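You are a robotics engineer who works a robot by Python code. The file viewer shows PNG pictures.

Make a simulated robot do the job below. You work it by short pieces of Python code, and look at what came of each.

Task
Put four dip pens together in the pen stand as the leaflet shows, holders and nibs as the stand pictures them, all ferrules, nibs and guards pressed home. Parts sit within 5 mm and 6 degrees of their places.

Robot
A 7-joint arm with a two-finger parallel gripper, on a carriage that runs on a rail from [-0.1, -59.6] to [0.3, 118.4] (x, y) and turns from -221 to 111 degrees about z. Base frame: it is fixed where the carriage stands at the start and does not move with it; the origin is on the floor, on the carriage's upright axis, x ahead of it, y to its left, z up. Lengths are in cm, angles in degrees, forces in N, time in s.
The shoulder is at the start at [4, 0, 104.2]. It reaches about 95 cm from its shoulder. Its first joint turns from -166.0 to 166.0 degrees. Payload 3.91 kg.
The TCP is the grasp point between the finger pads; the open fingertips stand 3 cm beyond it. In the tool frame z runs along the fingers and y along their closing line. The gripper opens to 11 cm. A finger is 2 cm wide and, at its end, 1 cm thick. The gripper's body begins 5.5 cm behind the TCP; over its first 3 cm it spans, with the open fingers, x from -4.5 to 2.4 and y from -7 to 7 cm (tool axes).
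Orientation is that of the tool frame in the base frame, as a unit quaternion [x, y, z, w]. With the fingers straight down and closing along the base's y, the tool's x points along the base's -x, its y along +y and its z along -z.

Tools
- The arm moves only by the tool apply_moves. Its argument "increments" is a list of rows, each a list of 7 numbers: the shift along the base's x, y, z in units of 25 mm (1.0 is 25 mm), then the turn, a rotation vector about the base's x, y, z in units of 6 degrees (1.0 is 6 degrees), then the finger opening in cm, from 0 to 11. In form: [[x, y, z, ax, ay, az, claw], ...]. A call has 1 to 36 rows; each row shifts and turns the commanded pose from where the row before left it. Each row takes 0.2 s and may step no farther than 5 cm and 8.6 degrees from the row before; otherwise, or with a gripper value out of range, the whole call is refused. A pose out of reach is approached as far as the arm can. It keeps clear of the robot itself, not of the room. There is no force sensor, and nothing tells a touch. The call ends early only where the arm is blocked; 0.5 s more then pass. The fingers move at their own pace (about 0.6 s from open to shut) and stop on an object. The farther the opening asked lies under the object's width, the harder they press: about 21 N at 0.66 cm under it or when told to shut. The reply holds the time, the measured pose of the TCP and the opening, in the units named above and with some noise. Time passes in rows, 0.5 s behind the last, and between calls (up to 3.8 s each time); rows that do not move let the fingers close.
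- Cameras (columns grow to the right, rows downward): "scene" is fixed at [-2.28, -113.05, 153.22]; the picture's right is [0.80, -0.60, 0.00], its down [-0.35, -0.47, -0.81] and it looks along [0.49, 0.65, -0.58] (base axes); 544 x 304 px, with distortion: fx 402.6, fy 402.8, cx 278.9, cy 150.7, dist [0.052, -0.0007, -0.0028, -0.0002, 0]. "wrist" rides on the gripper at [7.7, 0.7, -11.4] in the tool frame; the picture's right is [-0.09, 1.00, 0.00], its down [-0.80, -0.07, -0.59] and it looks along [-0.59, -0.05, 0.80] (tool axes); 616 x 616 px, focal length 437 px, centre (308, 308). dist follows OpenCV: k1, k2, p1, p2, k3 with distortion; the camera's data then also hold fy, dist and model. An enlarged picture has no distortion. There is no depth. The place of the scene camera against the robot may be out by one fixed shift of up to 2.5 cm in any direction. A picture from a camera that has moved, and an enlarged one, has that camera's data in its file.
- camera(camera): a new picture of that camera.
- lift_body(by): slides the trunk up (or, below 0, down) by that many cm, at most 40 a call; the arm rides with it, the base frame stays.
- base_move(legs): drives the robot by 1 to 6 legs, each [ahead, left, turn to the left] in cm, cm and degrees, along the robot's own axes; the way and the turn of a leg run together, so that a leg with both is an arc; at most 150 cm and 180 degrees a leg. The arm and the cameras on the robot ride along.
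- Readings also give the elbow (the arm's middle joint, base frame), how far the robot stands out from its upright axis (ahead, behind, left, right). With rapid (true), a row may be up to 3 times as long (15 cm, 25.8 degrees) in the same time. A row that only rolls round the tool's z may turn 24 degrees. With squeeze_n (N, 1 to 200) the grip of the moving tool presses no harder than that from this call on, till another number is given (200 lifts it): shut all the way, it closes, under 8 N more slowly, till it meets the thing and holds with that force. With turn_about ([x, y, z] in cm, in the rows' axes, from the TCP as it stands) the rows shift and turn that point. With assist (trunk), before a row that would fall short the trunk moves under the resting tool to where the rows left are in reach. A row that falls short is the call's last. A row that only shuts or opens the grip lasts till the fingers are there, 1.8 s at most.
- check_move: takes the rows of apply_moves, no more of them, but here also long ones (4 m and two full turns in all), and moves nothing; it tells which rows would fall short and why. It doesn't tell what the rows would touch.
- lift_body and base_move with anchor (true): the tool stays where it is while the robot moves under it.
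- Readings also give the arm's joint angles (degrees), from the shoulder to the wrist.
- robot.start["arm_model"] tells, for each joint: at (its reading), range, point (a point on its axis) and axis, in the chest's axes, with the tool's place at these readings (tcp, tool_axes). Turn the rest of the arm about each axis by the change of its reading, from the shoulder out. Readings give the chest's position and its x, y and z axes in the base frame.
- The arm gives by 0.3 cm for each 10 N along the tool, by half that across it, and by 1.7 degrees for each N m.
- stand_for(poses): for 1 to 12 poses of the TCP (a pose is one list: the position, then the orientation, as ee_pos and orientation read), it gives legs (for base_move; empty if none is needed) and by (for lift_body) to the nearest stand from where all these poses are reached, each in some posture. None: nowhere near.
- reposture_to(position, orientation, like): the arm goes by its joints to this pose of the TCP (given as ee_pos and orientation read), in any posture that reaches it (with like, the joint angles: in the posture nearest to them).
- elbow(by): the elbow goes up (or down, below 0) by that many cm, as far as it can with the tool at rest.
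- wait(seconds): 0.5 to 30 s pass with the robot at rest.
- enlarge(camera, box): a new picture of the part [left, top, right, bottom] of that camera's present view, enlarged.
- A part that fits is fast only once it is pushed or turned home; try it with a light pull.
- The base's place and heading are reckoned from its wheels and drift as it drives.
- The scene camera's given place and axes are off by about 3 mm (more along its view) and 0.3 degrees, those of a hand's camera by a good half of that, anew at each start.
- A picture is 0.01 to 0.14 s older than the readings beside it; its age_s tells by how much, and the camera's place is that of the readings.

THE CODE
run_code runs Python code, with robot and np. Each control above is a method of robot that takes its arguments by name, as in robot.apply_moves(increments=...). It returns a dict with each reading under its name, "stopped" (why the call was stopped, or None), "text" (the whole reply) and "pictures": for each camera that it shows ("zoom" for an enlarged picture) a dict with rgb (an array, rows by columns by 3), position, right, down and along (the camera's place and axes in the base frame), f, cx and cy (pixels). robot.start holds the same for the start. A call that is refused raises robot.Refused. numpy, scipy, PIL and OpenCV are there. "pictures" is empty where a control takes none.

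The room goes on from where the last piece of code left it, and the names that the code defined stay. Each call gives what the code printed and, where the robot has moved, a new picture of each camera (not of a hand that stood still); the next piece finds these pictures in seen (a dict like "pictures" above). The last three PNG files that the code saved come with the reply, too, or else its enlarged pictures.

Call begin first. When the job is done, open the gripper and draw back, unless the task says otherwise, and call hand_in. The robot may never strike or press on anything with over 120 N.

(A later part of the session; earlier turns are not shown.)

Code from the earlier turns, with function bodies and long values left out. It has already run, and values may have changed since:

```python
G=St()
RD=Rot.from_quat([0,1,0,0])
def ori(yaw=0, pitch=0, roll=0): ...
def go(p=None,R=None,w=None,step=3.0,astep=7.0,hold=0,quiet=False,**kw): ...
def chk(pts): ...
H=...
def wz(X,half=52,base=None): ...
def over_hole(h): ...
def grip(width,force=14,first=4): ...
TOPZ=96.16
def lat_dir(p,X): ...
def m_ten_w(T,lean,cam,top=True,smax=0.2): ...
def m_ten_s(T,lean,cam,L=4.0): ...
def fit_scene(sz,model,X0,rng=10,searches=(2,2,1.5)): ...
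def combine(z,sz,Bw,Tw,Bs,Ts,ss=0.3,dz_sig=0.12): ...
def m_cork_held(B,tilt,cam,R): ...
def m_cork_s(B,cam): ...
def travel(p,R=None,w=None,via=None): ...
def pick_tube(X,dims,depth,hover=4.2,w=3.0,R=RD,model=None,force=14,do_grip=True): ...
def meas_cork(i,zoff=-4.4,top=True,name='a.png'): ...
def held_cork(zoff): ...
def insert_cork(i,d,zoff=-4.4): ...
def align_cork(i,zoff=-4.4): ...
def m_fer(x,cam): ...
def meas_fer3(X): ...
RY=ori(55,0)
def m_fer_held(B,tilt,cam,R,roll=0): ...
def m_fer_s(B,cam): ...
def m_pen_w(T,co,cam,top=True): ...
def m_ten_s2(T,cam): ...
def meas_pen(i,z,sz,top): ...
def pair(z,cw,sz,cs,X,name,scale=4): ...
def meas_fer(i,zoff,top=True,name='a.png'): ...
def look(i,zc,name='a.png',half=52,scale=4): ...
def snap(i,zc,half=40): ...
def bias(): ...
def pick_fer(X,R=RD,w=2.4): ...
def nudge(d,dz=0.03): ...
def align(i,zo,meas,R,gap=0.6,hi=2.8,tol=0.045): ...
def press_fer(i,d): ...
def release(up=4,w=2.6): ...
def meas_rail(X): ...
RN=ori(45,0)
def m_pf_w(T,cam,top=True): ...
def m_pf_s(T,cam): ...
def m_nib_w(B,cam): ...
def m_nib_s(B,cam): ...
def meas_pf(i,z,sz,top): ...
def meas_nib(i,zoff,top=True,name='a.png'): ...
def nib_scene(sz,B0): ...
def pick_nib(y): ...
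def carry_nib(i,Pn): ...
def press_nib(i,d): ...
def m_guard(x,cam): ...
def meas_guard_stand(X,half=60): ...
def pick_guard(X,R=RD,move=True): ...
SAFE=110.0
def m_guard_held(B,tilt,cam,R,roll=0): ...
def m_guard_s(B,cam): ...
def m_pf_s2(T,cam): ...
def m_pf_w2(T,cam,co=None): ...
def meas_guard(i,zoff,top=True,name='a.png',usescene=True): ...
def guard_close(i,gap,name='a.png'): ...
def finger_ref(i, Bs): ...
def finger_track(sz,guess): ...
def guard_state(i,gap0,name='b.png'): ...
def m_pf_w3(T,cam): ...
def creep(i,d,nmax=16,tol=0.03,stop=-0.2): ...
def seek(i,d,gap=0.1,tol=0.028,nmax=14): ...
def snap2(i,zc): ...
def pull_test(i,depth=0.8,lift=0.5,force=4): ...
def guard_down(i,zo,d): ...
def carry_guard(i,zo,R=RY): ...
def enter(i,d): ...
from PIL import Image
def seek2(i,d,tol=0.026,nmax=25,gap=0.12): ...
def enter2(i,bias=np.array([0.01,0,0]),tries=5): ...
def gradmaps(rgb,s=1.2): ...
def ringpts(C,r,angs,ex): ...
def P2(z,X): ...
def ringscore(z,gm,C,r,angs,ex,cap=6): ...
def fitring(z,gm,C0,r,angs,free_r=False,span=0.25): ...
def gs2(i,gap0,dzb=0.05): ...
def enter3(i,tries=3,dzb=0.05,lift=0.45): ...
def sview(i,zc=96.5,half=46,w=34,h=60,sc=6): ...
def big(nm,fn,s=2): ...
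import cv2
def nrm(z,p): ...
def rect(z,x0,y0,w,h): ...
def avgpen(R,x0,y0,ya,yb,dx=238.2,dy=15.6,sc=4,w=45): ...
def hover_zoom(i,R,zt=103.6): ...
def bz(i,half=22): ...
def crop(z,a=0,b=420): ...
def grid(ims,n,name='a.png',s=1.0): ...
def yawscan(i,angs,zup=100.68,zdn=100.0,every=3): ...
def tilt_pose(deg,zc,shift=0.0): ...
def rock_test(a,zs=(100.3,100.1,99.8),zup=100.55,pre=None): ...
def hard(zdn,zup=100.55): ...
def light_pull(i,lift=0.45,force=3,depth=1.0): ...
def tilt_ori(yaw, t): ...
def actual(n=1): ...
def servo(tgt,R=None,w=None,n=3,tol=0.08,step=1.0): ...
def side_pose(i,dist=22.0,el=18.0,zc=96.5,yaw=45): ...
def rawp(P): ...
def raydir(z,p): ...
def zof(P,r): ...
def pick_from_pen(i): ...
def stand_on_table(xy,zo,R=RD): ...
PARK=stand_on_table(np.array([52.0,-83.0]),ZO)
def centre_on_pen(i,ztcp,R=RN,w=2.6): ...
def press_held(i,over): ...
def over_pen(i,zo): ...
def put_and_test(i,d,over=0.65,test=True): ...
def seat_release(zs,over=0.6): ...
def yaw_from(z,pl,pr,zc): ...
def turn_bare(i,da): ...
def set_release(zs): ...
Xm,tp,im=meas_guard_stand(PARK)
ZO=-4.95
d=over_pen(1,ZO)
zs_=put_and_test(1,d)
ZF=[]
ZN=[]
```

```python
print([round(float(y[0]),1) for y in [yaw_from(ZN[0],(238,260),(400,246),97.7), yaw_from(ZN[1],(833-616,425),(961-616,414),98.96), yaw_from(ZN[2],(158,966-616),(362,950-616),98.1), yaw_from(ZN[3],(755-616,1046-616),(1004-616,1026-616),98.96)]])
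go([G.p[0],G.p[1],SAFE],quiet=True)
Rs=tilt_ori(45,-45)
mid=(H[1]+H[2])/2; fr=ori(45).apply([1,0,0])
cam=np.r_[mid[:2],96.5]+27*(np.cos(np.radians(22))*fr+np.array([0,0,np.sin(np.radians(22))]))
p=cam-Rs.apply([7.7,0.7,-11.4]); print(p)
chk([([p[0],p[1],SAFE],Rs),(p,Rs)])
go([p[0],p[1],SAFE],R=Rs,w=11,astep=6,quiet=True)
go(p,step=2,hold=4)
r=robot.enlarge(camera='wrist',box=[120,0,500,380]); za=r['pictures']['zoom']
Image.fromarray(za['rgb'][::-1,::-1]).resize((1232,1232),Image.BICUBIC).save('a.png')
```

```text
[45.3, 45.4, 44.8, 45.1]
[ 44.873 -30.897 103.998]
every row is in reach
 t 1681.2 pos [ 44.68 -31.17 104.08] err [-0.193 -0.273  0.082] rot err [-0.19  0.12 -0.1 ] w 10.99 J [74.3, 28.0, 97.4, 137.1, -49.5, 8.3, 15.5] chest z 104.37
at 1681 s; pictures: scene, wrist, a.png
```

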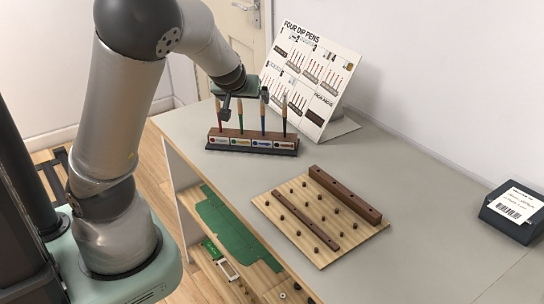

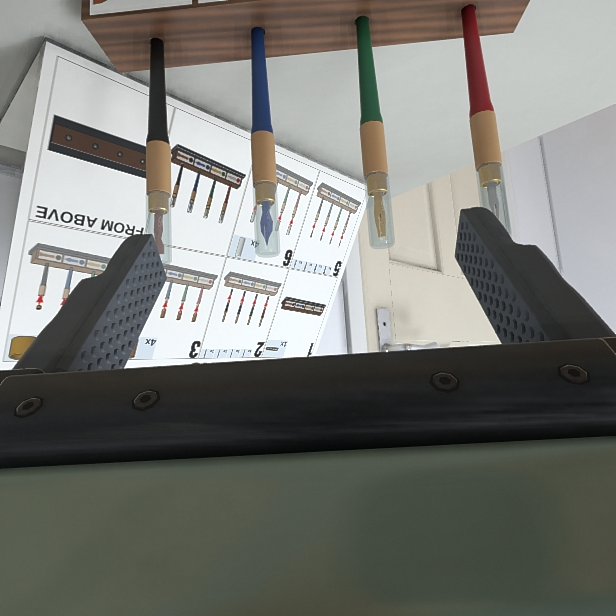

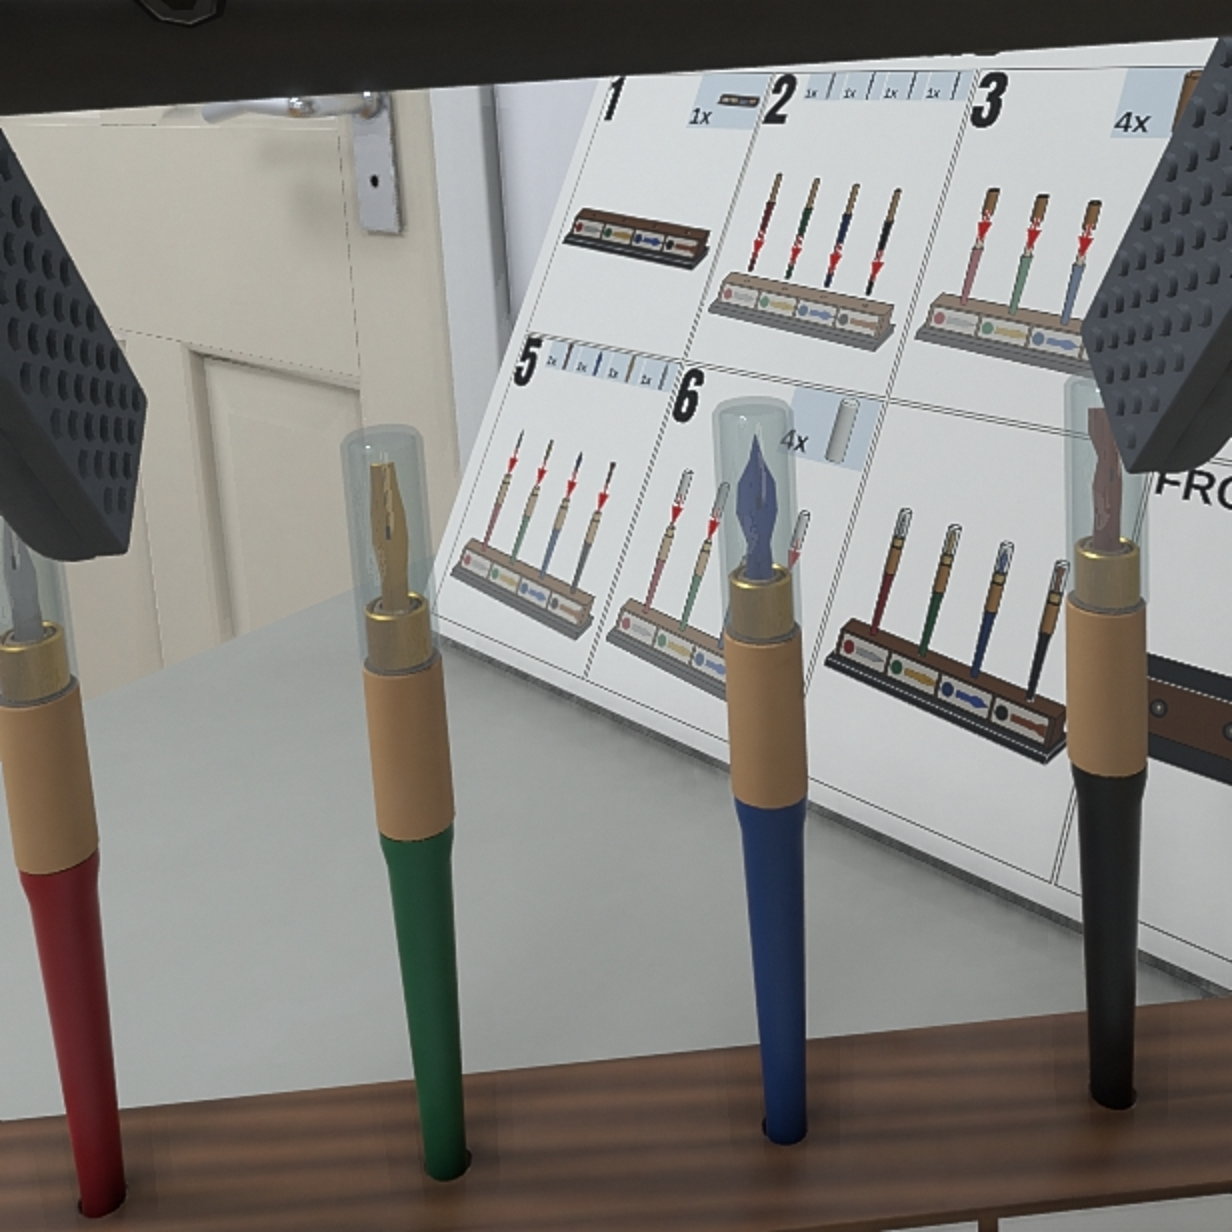

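```python
go([G.p[0]-1,G.p[1]-3,114],step=2,quiet=True)
go([45,-55,118],R=RD,astep=6,w=11,hold=3)
robot.wait(seconds=3)
zf=robot.enlarge(camera='scene',box=[175,82,325,166])['pictures']['zoom']
Image.fromarray(zf['rgb']).resize((1632,921),Image.BICUBIC).save('a.png')
```

```text
t 1685.8 pos [ 44.67 -55.2  118.22] err [-0.33 -0.2   0.22] rot err [ 0.34  0.11 -0.23] w 10.99 J [84.0, 28.1, 96.9, 98.5, -27.6, 85.7, 16.3] chest z 104.38
at 1689 s; pictures: scene, wrist, a.png
```

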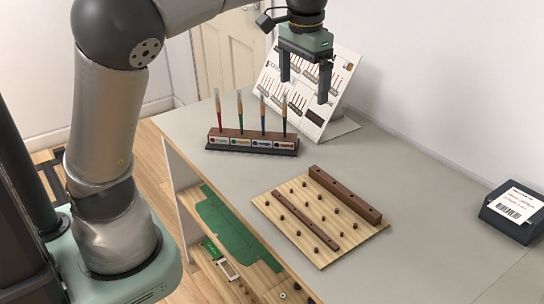

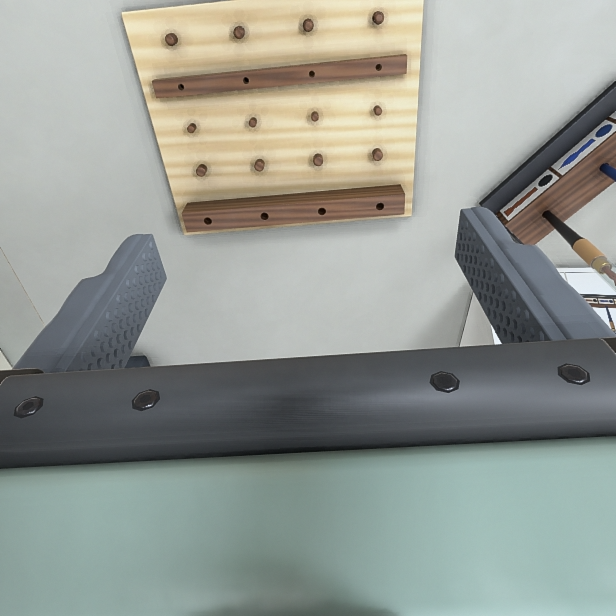

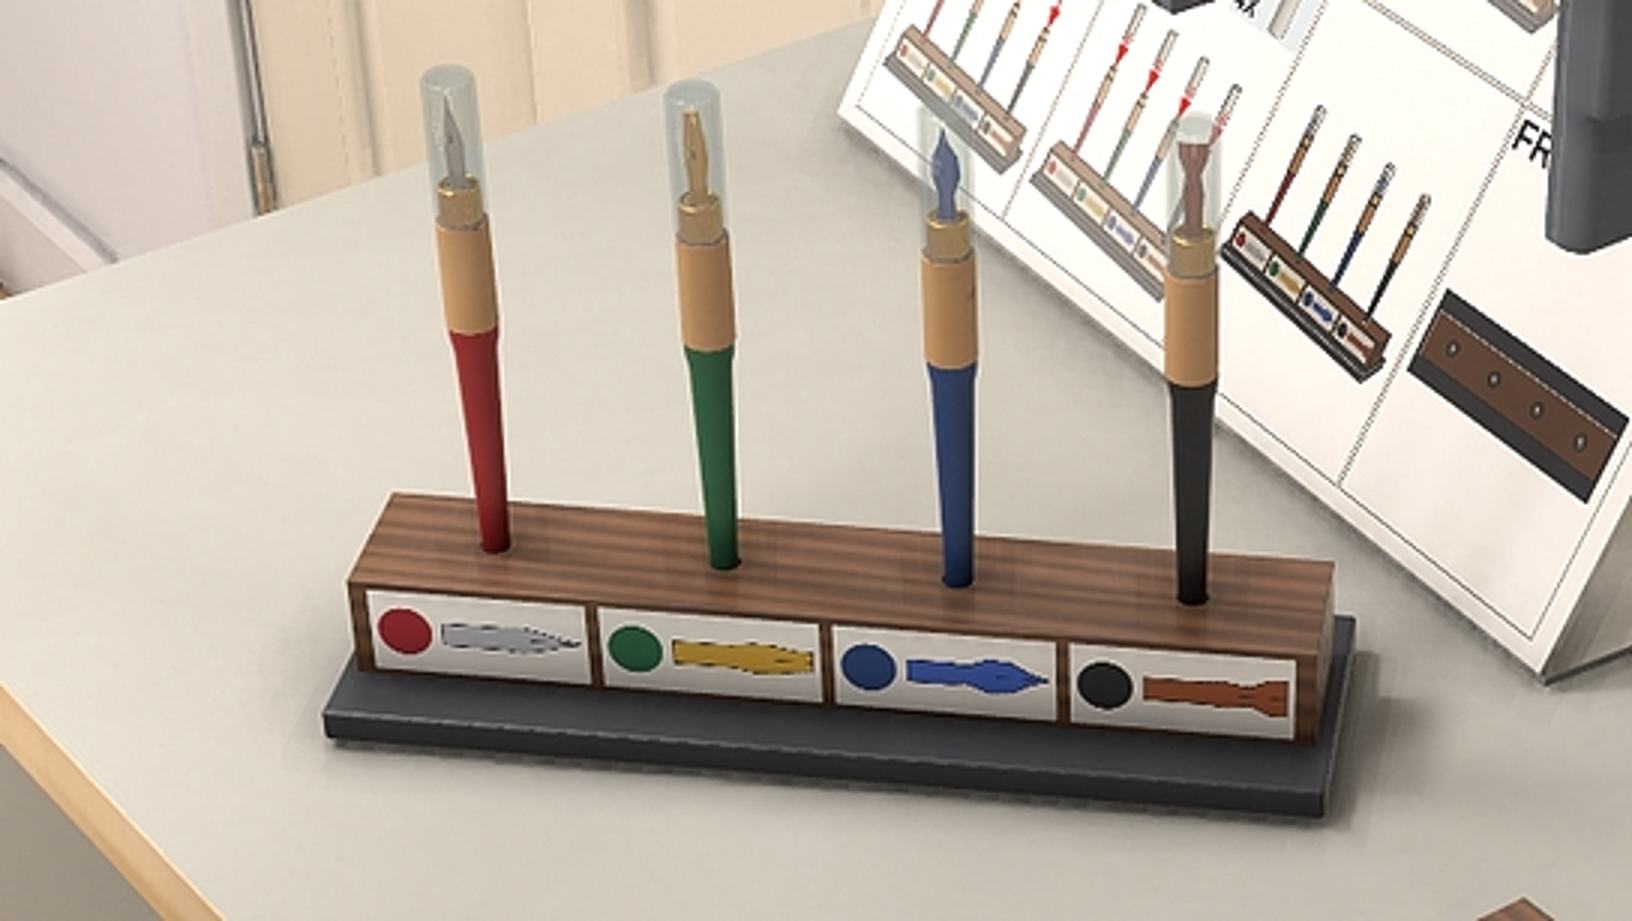

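```python
s0=robot.start['pictures']['scene']['rgb']; s1=robot.camera(camera='scene')['pictures']['scene']['rgb']
def up(a): return cv2.resize(a[10:304,190:544],None,fx=3,fy=3,interpolation=cv2.INTER_CUBIC)
Image.fromarray(np.hstack([up(s0),up(s1)])).save('a.png')
```

```text
at 1689 s; pictures: none, as the robot has not moved
```

View /workdir/runs/start0/a.png

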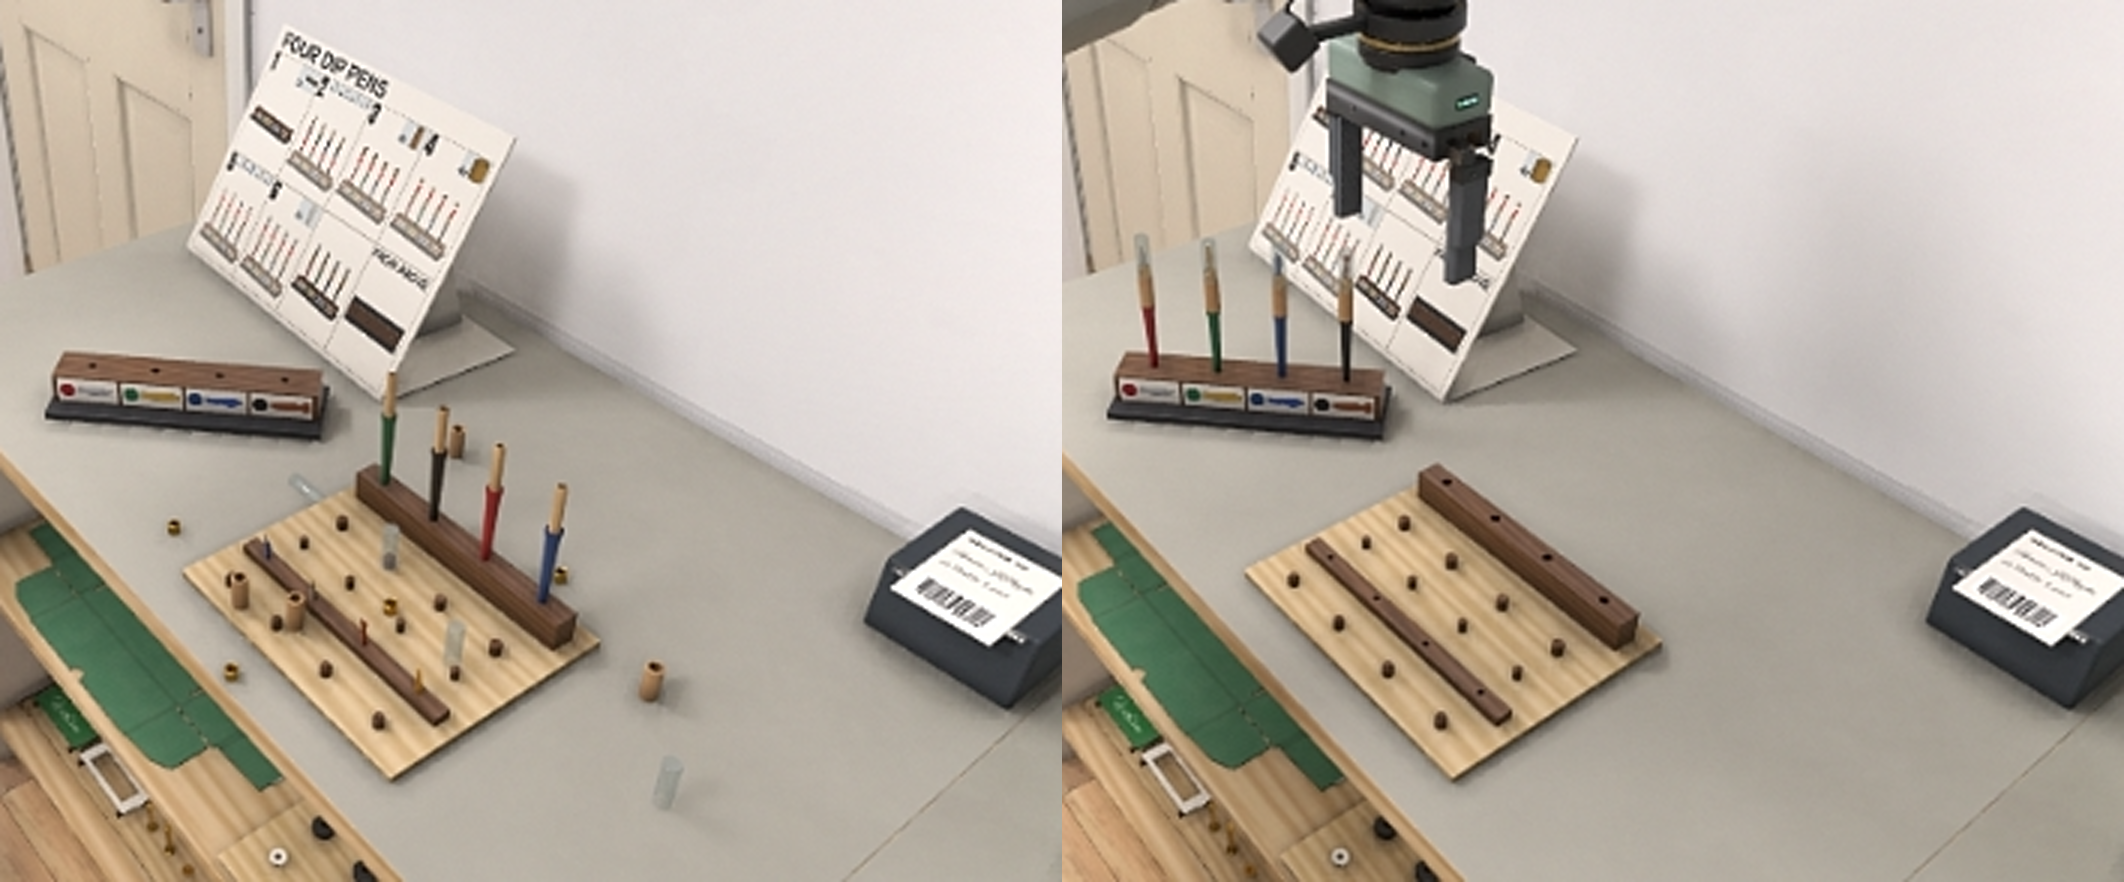

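Request:
hand_in()

```text
Handed in.
```

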